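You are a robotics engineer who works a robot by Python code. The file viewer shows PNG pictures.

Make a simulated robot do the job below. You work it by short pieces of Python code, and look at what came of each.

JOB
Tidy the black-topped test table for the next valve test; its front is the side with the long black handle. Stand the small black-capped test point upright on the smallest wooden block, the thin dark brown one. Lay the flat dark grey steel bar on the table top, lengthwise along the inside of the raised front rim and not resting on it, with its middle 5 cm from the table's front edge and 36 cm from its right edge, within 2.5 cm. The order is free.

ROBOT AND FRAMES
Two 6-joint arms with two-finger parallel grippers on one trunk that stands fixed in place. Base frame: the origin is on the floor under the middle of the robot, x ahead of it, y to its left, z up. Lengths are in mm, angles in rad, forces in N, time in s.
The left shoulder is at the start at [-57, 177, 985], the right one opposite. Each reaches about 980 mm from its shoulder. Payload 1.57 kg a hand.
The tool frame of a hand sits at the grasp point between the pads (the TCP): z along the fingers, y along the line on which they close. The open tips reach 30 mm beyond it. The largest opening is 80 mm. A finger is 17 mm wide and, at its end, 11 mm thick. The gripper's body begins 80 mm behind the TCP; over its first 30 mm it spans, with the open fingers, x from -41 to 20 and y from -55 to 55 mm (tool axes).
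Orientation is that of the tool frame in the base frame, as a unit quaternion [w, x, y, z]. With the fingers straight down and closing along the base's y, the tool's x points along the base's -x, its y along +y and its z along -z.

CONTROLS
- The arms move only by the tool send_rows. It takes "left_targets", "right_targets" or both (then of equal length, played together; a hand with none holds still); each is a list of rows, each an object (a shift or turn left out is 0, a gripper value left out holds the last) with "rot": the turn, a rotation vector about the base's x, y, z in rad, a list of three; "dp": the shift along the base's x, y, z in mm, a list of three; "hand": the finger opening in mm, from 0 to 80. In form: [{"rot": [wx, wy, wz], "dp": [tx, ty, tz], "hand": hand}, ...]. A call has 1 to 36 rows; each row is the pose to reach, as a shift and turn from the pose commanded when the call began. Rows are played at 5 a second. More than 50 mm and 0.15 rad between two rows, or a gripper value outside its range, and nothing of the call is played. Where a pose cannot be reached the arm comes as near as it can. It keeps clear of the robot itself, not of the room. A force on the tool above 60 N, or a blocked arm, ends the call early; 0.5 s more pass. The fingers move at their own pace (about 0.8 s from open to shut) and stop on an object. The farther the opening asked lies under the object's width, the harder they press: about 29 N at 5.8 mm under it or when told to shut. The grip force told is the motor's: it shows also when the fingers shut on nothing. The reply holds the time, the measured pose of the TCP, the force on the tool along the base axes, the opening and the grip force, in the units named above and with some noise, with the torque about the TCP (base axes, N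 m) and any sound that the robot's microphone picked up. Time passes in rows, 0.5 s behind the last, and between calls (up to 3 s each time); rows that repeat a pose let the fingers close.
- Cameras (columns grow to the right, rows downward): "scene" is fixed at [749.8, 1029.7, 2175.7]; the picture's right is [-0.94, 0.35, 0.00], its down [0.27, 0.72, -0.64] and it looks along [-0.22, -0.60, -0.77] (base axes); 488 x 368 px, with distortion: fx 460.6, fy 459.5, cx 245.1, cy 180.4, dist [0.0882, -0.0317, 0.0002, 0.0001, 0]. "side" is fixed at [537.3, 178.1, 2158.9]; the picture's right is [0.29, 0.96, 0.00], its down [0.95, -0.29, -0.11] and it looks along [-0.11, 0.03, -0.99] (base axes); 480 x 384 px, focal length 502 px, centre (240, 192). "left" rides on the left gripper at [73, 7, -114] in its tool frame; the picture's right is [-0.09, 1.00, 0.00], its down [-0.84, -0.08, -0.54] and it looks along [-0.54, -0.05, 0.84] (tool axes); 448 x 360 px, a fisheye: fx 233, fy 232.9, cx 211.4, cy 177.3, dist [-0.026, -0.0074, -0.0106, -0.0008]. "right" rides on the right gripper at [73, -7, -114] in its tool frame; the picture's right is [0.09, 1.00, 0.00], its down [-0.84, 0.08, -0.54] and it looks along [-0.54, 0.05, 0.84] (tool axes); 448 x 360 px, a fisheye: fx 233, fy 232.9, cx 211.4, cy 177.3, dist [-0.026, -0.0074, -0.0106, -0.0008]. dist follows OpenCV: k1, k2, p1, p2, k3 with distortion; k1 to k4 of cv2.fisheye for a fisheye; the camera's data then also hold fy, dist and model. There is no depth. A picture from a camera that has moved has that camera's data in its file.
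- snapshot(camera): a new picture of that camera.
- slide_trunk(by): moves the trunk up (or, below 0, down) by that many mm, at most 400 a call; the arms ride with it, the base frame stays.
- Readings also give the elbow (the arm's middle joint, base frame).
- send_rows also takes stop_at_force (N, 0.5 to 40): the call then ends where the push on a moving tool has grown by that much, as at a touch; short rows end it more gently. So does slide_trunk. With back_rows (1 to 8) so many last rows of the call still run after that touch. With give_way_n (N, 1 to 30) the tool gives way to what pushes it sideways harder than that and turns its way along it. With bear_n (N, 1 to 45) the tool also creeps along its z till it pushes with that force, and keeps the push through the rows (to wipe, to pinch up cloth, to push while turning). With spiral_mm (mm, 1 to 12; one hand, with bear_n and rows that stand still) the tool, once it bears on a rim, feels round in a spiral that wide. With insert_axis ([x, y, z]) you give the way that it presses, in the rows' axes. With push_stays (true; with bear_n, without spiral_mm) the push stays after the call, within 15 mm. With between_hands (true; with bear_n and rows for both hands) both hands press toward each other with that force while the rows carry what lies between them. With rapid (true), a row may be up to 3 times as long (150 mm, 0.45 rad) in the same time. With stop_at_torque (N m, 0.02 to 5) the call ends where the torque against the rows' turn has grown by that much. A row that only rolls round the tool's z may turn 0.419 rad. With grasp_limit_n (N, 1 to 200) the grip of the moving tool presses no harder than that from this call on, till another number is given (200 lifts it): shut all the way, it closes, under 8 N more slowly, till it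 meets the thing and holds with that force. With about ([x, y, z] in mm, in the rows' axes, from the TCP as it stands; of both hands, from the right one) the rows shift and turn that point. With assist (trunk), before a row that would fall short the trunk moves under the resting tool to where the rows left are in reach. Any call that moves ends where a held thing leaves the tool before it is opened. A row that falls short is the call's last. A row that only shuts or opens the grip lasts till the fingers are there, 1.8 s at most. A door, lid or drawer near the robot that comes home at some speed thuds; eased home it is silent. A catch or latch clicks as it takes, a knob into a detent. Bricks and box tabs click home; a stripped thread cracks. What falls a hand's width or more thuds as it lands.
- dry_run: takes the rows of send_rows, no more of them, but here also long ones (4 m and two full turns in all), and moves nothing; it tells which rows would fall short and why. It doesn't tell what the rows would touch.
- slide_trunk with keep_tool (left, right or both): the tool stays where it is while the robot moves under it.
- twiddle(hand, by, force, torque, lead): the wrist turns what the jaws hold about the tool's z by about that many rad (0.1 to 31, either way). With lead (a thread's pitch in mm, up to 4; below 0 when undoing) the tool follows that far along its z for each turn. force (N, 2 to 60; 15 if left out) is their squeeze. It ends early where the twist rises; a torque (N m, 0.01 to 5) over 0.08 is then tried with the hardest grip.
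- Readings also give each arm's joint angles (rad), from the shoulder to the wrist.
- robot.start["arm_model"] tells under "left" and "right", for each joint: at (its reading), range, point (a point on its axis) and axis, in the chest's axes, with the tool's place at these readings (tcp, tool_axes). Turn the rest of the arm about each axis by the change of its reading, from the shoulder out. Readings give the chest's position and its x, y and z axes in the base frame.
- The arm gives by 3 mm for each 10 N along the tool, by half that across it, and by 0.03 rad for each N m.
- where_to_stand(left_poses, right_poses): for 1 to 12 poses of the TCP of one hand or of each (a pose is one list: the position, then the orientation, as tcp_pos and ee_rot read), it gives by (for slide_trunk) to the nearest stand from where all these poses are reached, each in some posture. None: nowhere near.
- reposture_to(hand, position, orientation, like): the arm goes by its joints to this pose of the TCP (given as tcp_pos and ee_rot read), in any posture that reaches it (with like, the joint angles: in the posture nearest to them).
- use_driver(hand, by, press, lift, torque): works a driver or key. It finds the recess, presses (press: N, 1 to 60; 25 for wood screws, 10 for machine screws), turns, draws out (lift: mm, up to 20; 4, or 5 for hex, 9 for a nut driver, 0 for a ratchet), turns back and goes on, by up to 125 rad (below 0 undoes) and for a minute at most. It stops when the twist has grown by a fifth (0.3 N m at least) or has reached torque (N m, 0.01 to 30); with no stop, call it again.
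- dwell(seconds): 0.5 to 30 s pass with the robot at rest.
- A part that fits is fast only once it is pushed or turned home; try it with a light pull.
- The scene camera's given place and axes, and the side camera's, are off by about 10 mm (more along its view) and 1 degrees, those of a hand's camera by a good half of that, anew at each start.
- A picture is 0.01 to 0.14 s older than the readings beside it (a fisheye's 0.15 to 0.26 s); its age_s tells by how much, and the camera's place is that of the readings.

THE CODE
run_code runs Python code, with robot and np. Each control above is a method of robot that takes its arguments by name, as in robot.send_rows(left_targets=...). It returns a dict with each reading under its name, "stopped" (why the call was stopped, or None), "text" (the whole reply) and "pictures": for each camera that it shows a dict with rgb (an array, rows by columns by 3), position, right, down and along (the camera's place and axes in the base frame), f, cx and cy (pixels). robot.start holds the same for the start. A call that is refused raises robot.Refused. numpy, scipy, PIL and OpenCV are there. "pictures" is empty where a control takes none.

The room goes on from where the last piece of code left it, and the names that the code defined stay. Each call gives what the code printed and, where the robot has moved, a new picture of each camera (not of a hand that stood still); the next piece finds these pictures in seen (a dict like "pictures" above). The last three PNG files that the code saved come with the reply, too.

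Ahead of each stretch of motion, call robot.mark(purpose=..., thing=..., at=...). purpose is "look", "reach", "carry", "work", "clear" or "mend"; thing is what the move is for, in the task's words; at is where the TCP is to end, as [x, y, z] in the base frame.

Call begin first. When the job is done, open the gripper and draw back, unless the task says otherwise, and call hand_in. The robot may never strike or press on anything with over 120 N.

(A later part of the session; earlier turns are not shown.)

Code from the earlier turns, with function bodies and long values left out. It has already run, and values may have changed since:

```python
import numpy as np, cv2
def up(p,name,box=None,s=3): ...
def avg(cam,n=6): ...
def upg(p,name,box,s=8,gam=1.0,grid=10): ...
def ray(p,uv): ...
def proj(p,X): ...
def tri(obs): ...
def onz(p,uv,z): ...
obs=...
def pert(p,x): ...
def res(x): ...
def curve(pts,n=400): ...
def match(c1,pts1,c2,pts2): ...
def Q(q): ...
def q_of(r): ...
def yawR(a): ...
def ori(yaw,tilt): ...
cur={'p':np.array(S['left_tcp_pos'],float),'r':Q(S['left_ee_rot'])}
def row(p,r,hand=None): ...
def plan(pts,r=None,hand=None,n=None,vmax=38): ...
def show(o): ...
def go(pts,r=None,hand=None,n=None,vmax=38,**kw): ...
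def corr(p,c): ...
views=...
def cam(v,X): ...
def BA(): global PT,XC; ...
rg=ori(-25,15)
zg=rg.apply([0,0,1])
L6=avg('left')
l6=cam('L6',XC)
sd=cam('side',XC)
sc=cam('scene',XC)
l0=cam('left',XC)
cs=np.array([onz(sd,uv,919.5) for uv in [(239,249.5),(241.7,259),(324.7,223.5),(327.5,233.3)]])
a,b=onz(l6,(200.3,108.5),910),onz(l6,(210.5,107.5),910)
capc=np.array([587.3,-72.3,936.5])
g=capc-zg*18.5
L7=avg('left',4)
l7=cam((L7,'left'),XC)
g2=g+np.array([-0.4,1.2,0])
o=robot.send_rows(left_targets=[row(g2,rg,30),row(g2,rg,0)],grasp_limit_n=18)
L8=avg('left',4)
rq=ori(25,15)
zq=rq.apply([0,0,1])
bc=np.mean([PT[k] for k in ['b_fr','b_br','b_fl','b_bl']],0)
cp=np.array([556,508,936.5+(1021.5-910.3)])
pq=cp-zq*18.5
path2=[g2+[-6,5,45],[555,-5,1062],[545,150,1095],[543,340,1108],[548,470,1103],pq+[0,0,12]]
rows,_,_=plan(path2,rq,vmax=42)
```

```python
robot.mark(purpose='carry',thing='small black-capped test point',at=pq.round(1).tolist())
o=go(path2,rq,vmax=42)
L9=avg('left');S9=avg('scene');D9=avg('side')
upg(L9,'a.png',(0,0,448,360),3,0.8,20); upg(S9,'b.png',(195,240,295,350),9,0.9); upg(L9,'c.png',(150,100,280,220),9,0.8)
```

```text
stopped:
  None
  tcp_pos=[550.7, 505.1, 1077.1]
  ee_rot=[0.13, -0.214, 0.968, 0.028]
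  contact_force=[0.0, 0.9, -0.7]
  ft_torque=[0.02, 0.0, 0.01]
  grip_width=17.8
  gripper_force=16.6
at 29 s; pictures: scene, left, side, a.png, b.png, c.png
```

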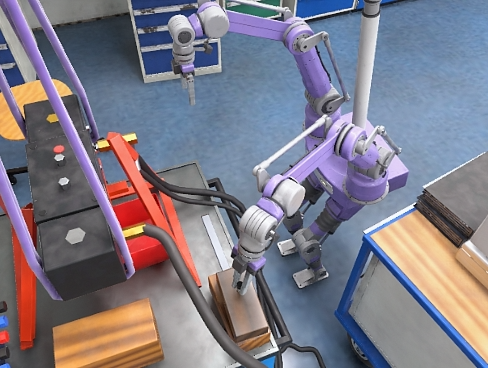

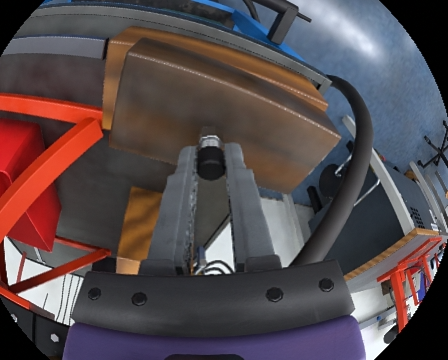

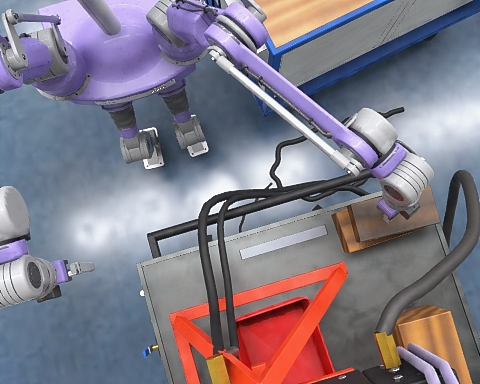

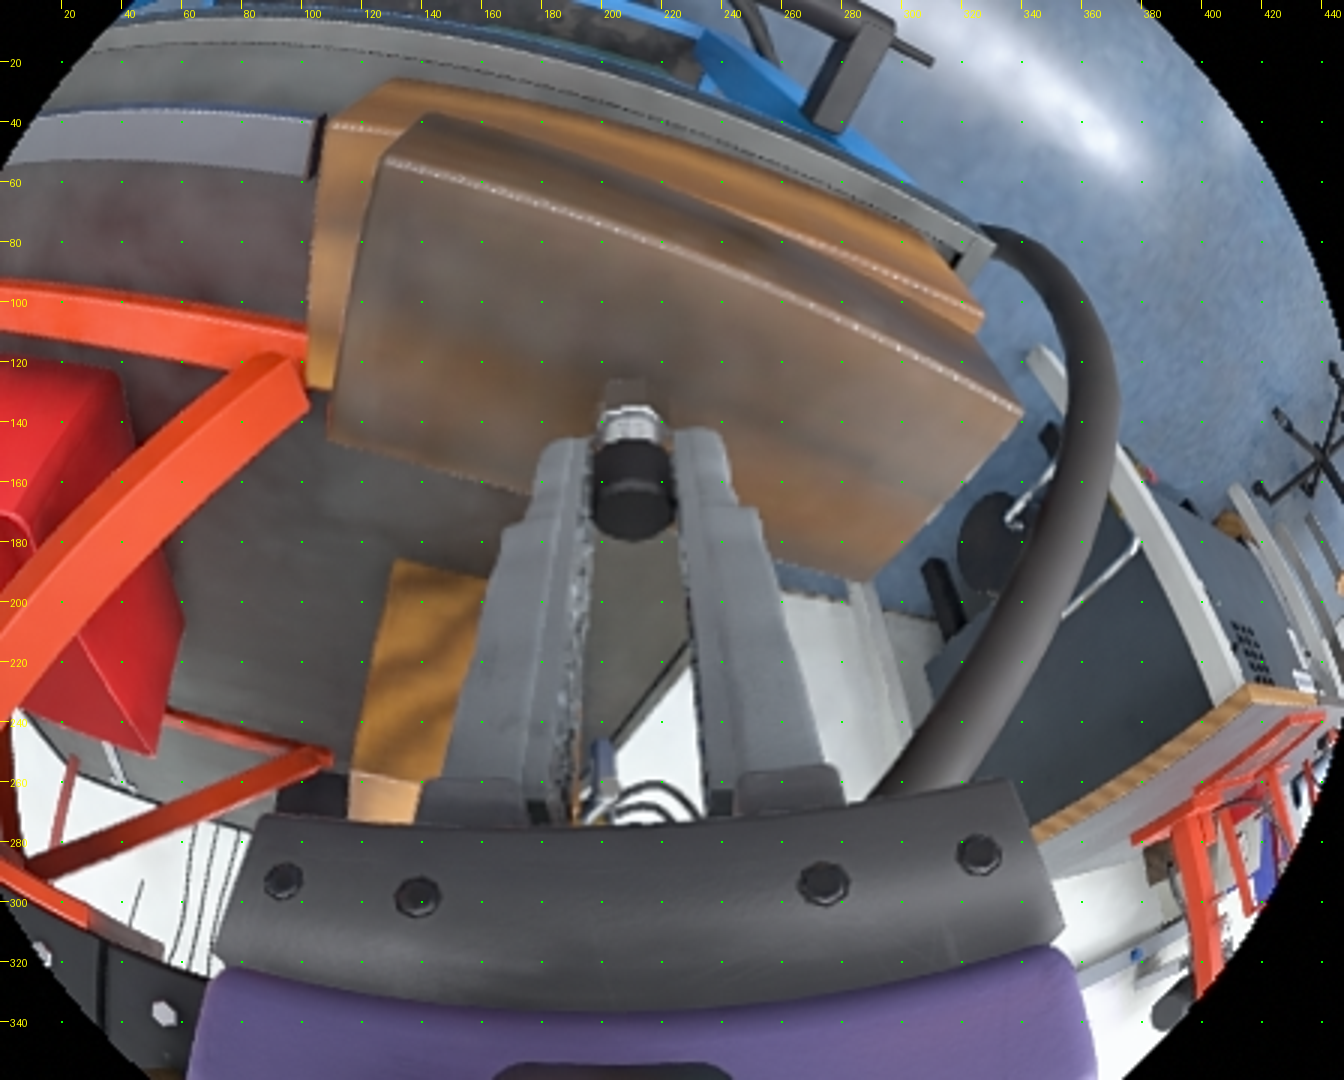

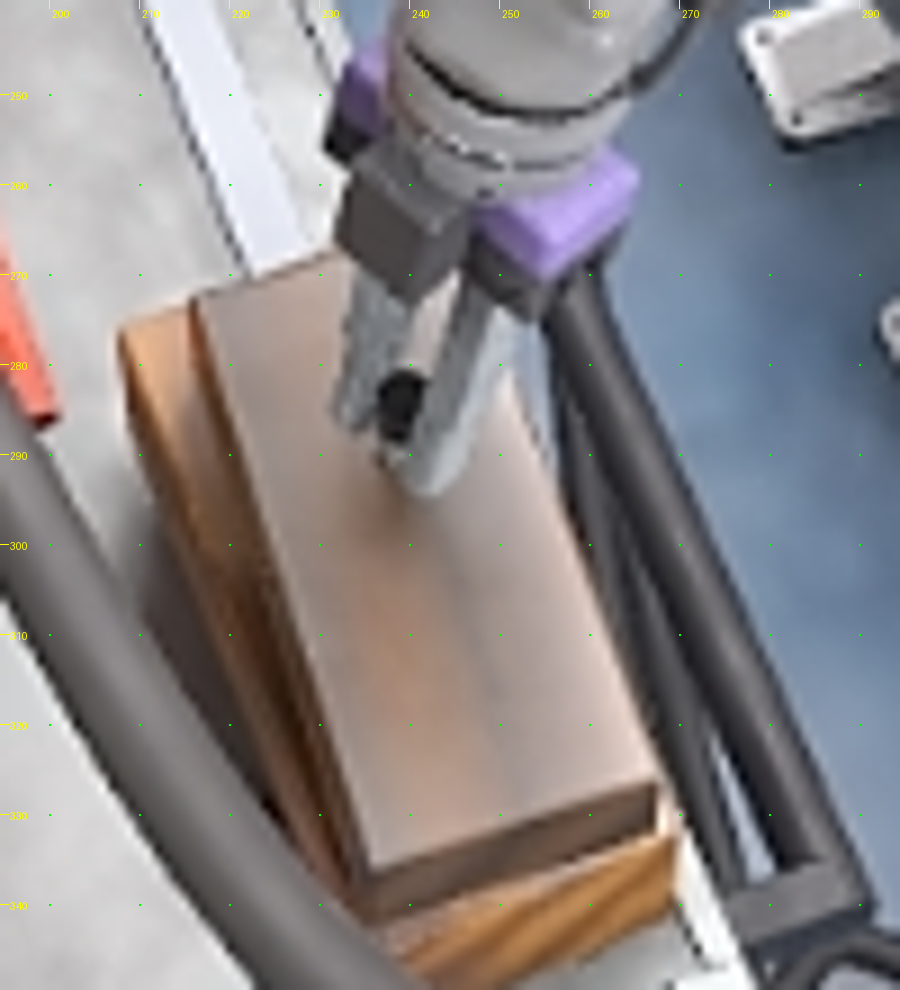

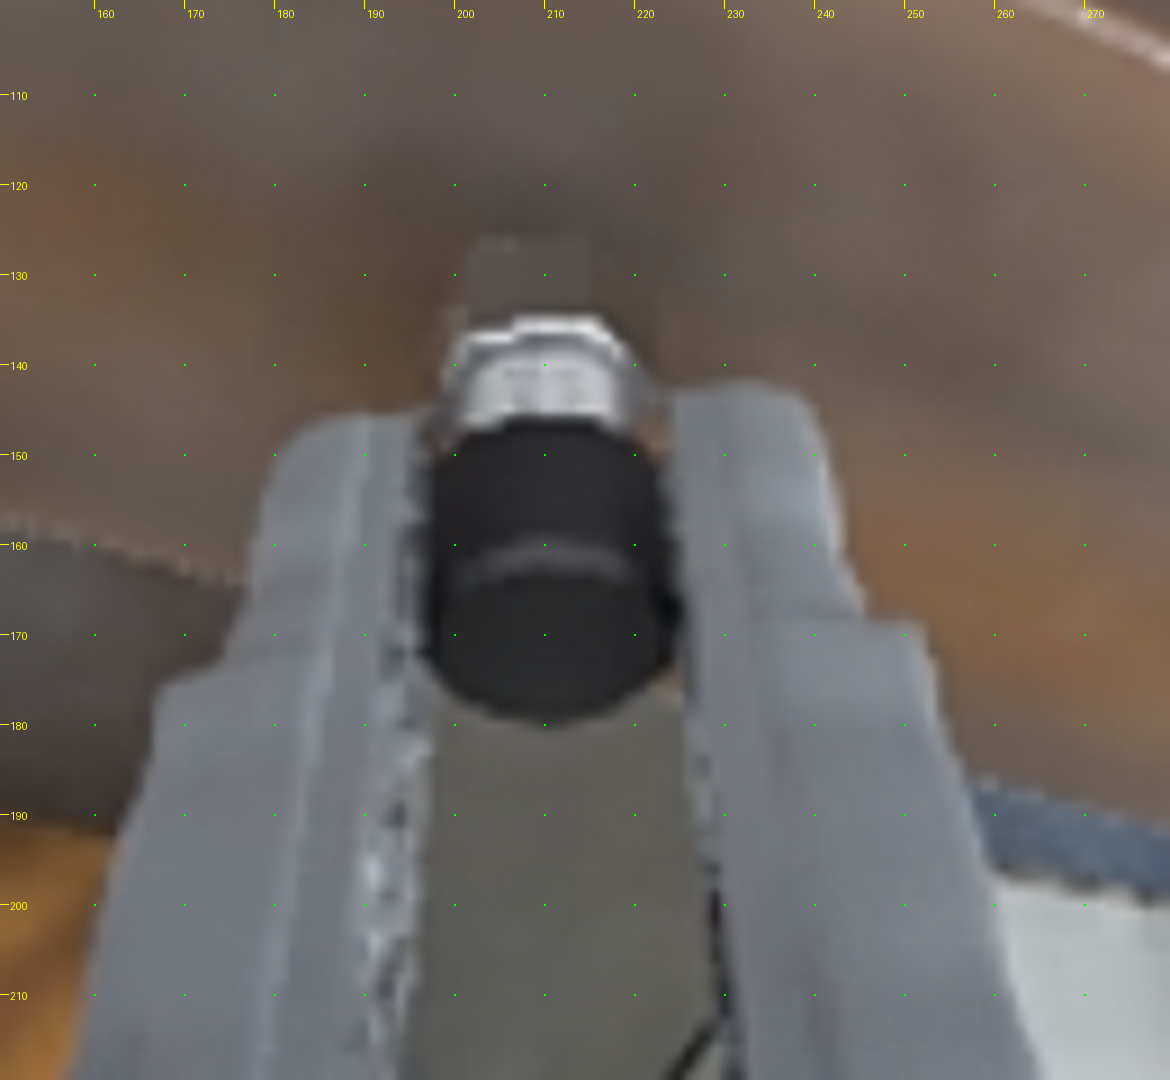

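```python
dz=[3,6,8,9.5,10.5,11.3,12.1,12.9,13.7,14.5,15.3,16.1,17]
o=robot.send_rows(left_targets=[{'dp':[0,0,-d]} for d in dz],stop_at_force=2.5); show(o)
L10=avg('left',4); upg(L10,'c.png',(150,100,280,220),9,0.8)
```

```text
stopped:
  stopped in row 5 (left hand): the force on the tool changed by as much as was asked; the commanded pose now lies on the row's line, as far along as the tool got
  tcp_pos=[551.7, 505.4, 1068.7]
  ee_rot=[0.13, -0.214, 0.968, 0.028]
  contact_force=[-0.5, -0.4, 0.5]
  ft_torque=[0.0, -0.01, 0.02]
  grip_width=17.8
  gripper_force=17.3
at 30 s; pictures: scene, left, side, c.png
```

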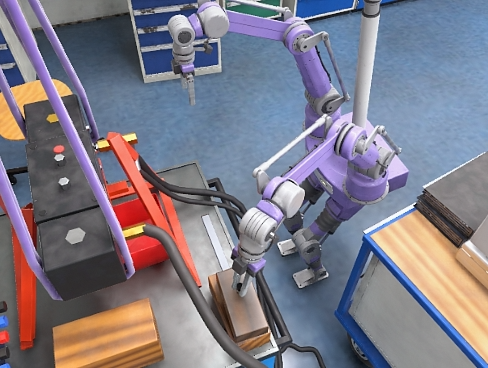

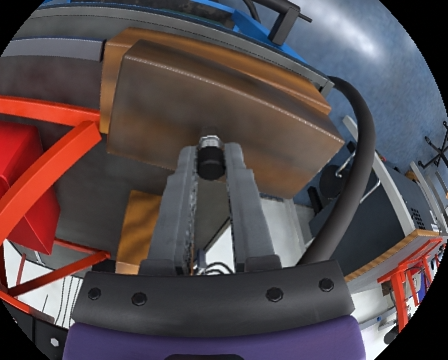

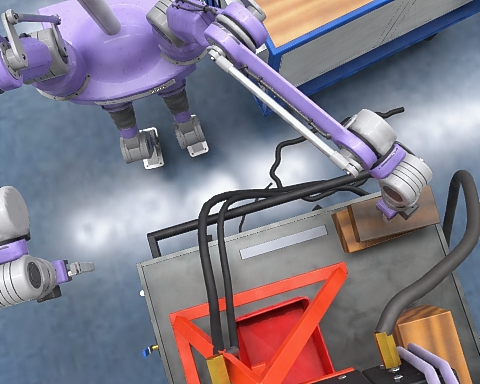

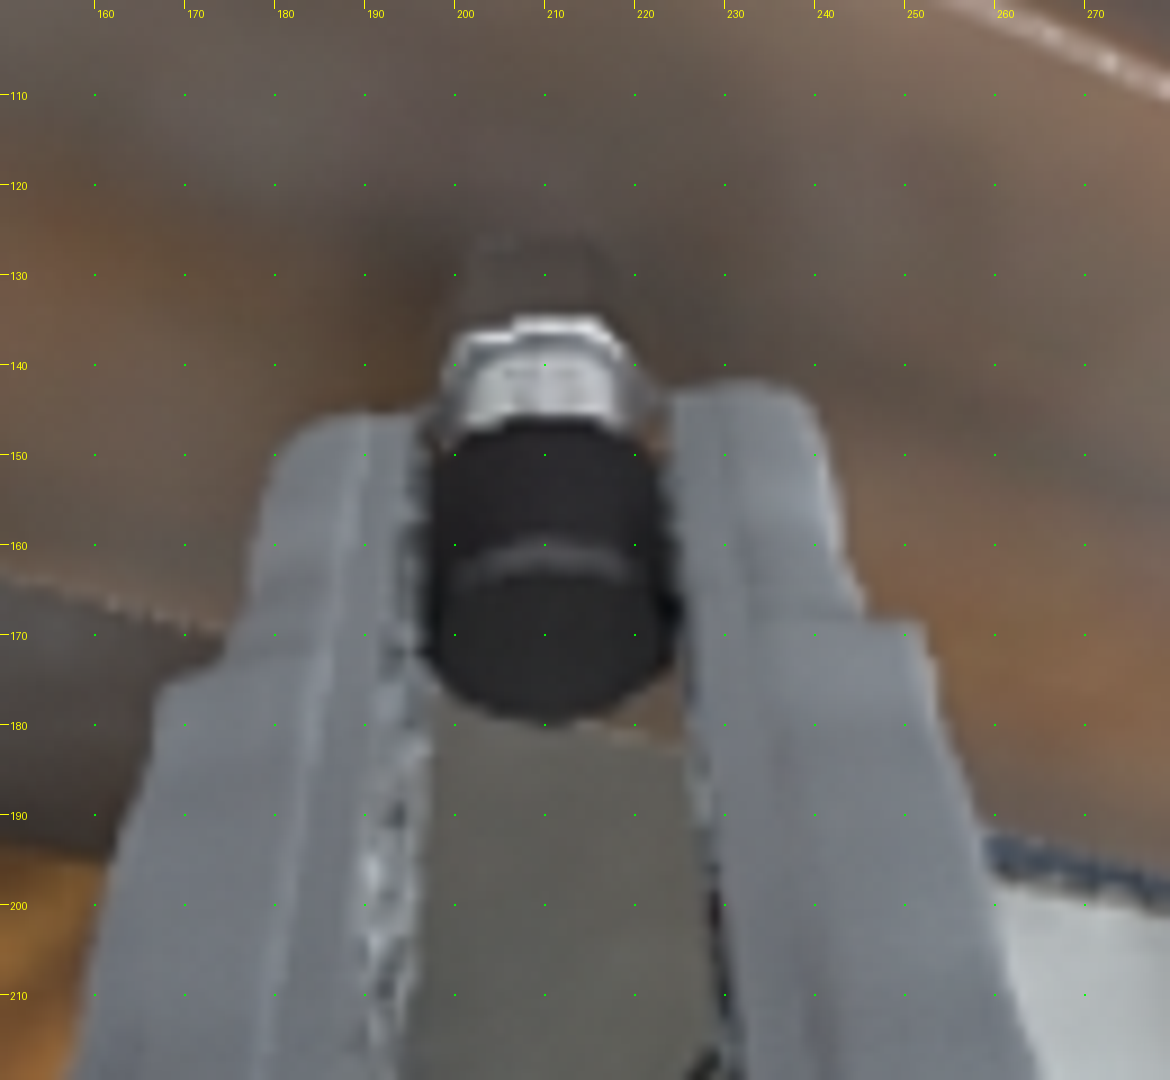

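```python
l9=cam((L9,'left'),XC)
uv={'b_fr':(127,52),'b_br':(108.7,145.5),'b_fl':(340.5,136.5),'b_bl':(290,193.5)}
print('ref',np.linalg.norm(PT['b_fr']-PT['b_fl']),np.linalg.norm(PT['b_br']-PT['b_bl']),np.linalg.norm(PT['b_fr']-PT['b_br']))
for z in (1020,1022,1024,1026):
    P={k:onz(l9,v,z) for k,v in uv.items()}
    print(z,np.linalg.norm(P['b_fr']-P['b_fl']).round(1),np.linalg.norm(P['b_br']-P['b_bl']).round(1),np.linalg.norm(P['b_fr']-P['b_br']).round(1),np.mean(list(P.values()),0))
for k,v in uv.items(): print(k,tri([(l9,v)]+[(cam(c,XC),u) for c,u in obs[k].items()]))
```

```text
ref 185.79981162530814 185.47617097622006 85.14693182963207
1020 186.7 190.3 87.3 [ 560.125  525.75  1020.   ]
1022 184.2 187.8 86.1 [ 558.725  525.    1022.   ]
1024 181.6 185.2 84.9 [ 557.3  524.2 1024. ]
1026 179.2 182.6 83.7 [ 555.9   523.45 1026.  ]
b_fr (array([ 511. ,  432.6, 1021.2]), [[-2.1, -1.3], [0.1, 0.3], [0.5, 0.0], [-0.0, 0.1]])
b_br (array([ 596.1,  427.9, 1022.7]), [[-2.1, -1.0], [-0.4, 0.3], [0.4, -0.2], [0.4, -0.3]])
b_fl (array([ 519.5,  617.4, 1022.4]), [[-0.1, -0.6], [0.2, 0.0], [-0.0, 0.0], [0.1, 0.3]])
b_bl (array([ 605.4,  613.1, 1022.9]), [[-2.6, -0.3], [0.0, 0.1], [0.5, -0.2], [0.6, -0.4]])
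at 30 s; pictures: none, as the robot has not moved
```

```python
cur['p']=np.array([551.7,505.9,1068.5]); end=cur['p']-zq*110+np.array([-35,-25,0])
rows,_,_=plan([cur['p']-zq*45,end],rq); print(robot.dry_run(left_targets=rows)['text'])
robot.mark(purpose='clear',thing='small black-capped test point',at=end.round(1).tolist())
o=robot.send_rows(left_targets=[{'hand':23},{'hand':46}]); cur['h']=46; show(o)
o=go([cur['p']-zq*45,end],rq,n=8)
L11=avg('left');S11=avg('scene');D11=avg('side')
upg(L11,'a.png',(160,60,290,190),9,0.8); upg(S11,'b.png',(170,200,295,350),7,0.9); upg(D11,'c.png',(120,160,460,340),4,0.8)
```

```text
every row is in reach
stopped:
  None
  tcp_pos=[551.7, 505.4, 1068.7]
  ee_rot=[0.13, -0.214, 0.968, 0.028]
  contact_force=[0.6, 0.3, -0.4]
  ft_torque=[0.0, 0.02, 0.02]
  grip_width=45.8
  gripper_force=0.1
stopped:
  None
  tcp_pos=[491.2, 467.9, 1176.4]
  ee_rot=[0.13, -0.214, 0.968, 0.028]
  contact_force=[-0.4, -0.4, 0.0]
  ft_torque=[-0.02, -0.01, -0.01]
  grip_width=45.8
  gripper_force=0.0
at 34 s; pictures: scene, left, side, a.png, b.png, c.png
```

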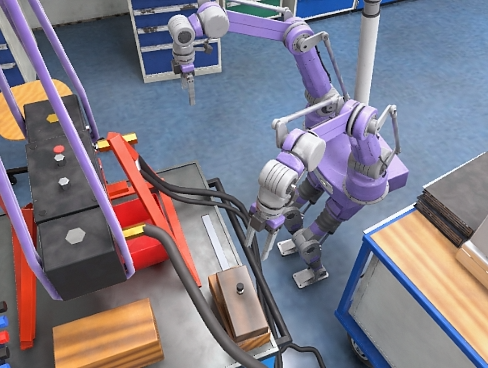

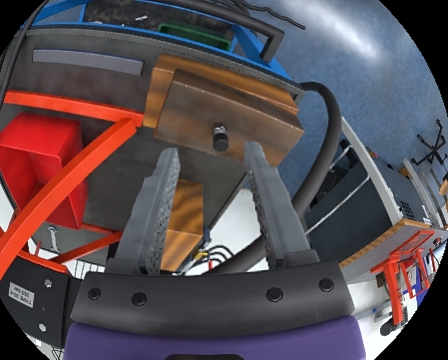

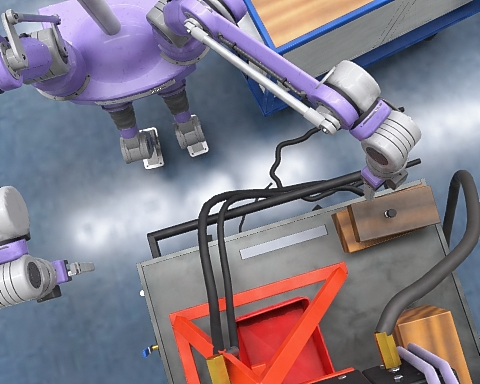

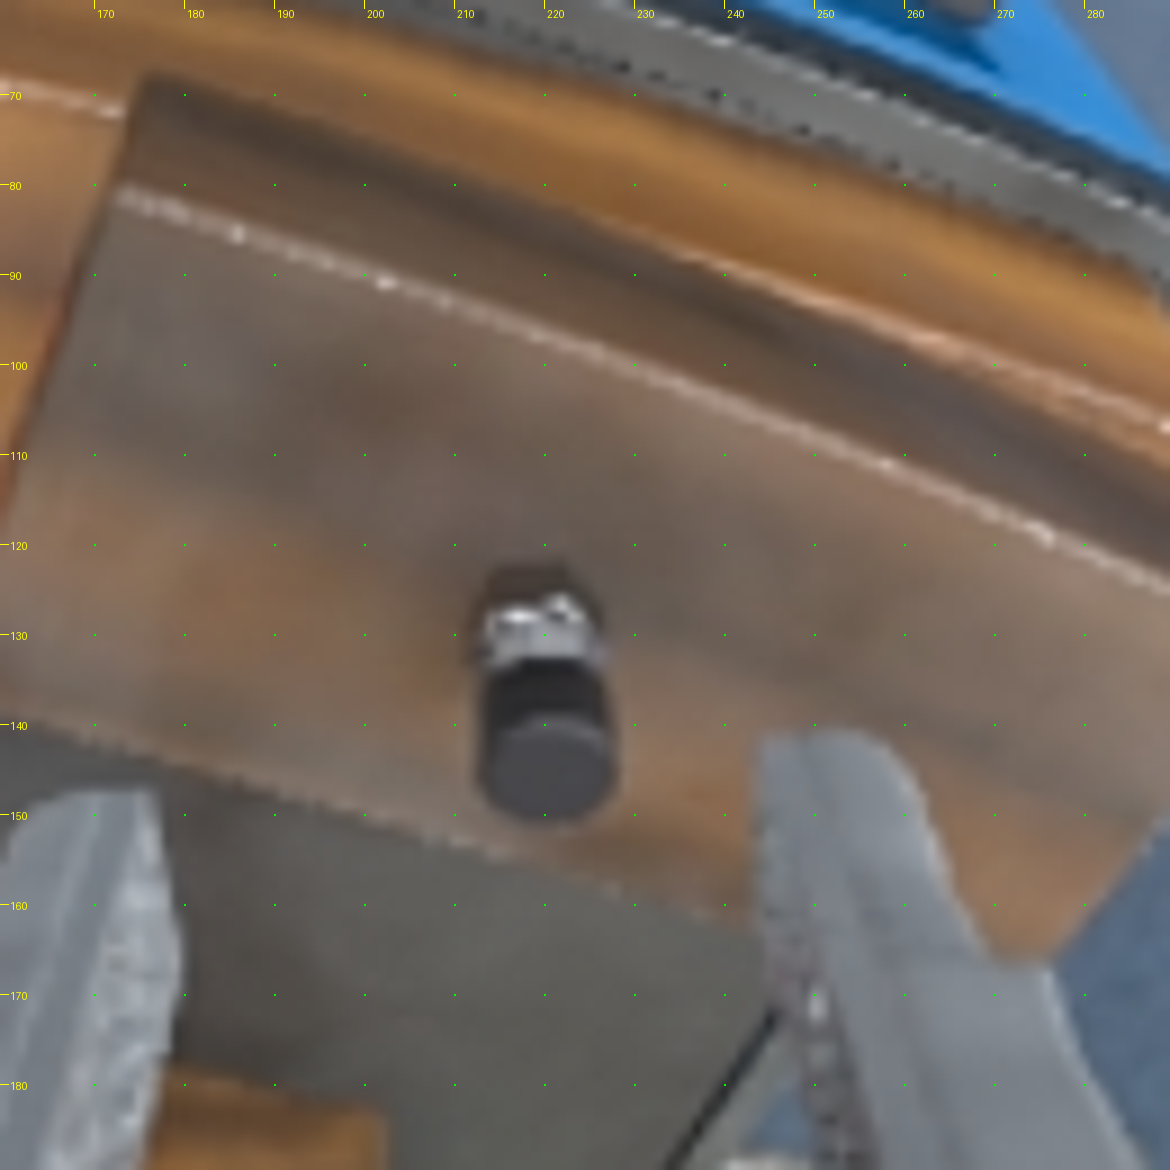

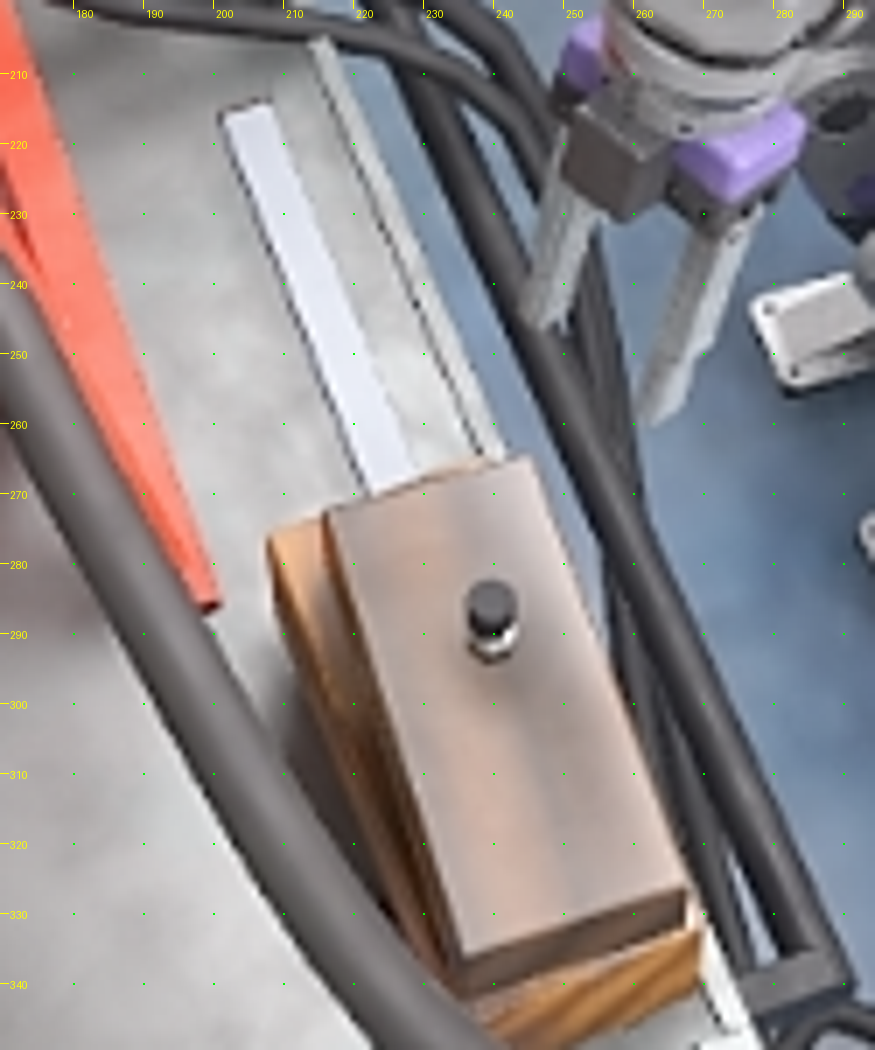

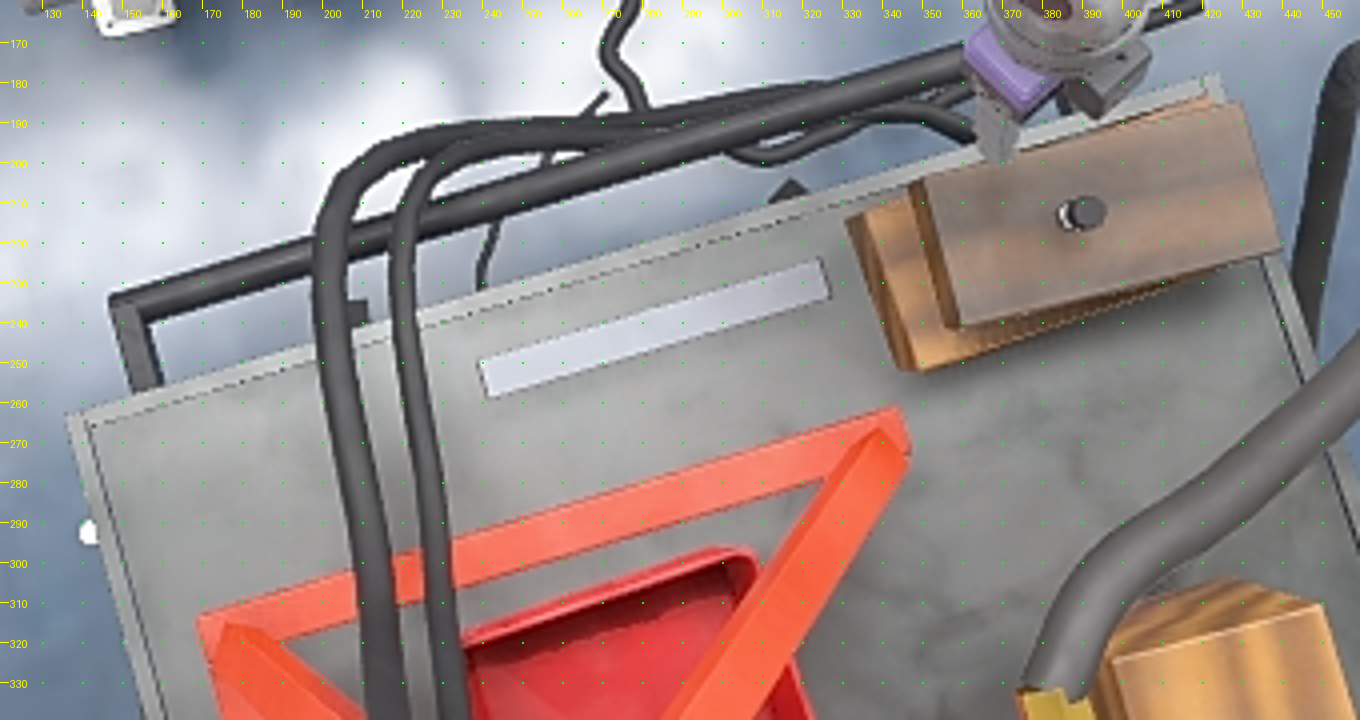

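Request:
hand_in()

```text
Handed in.
```

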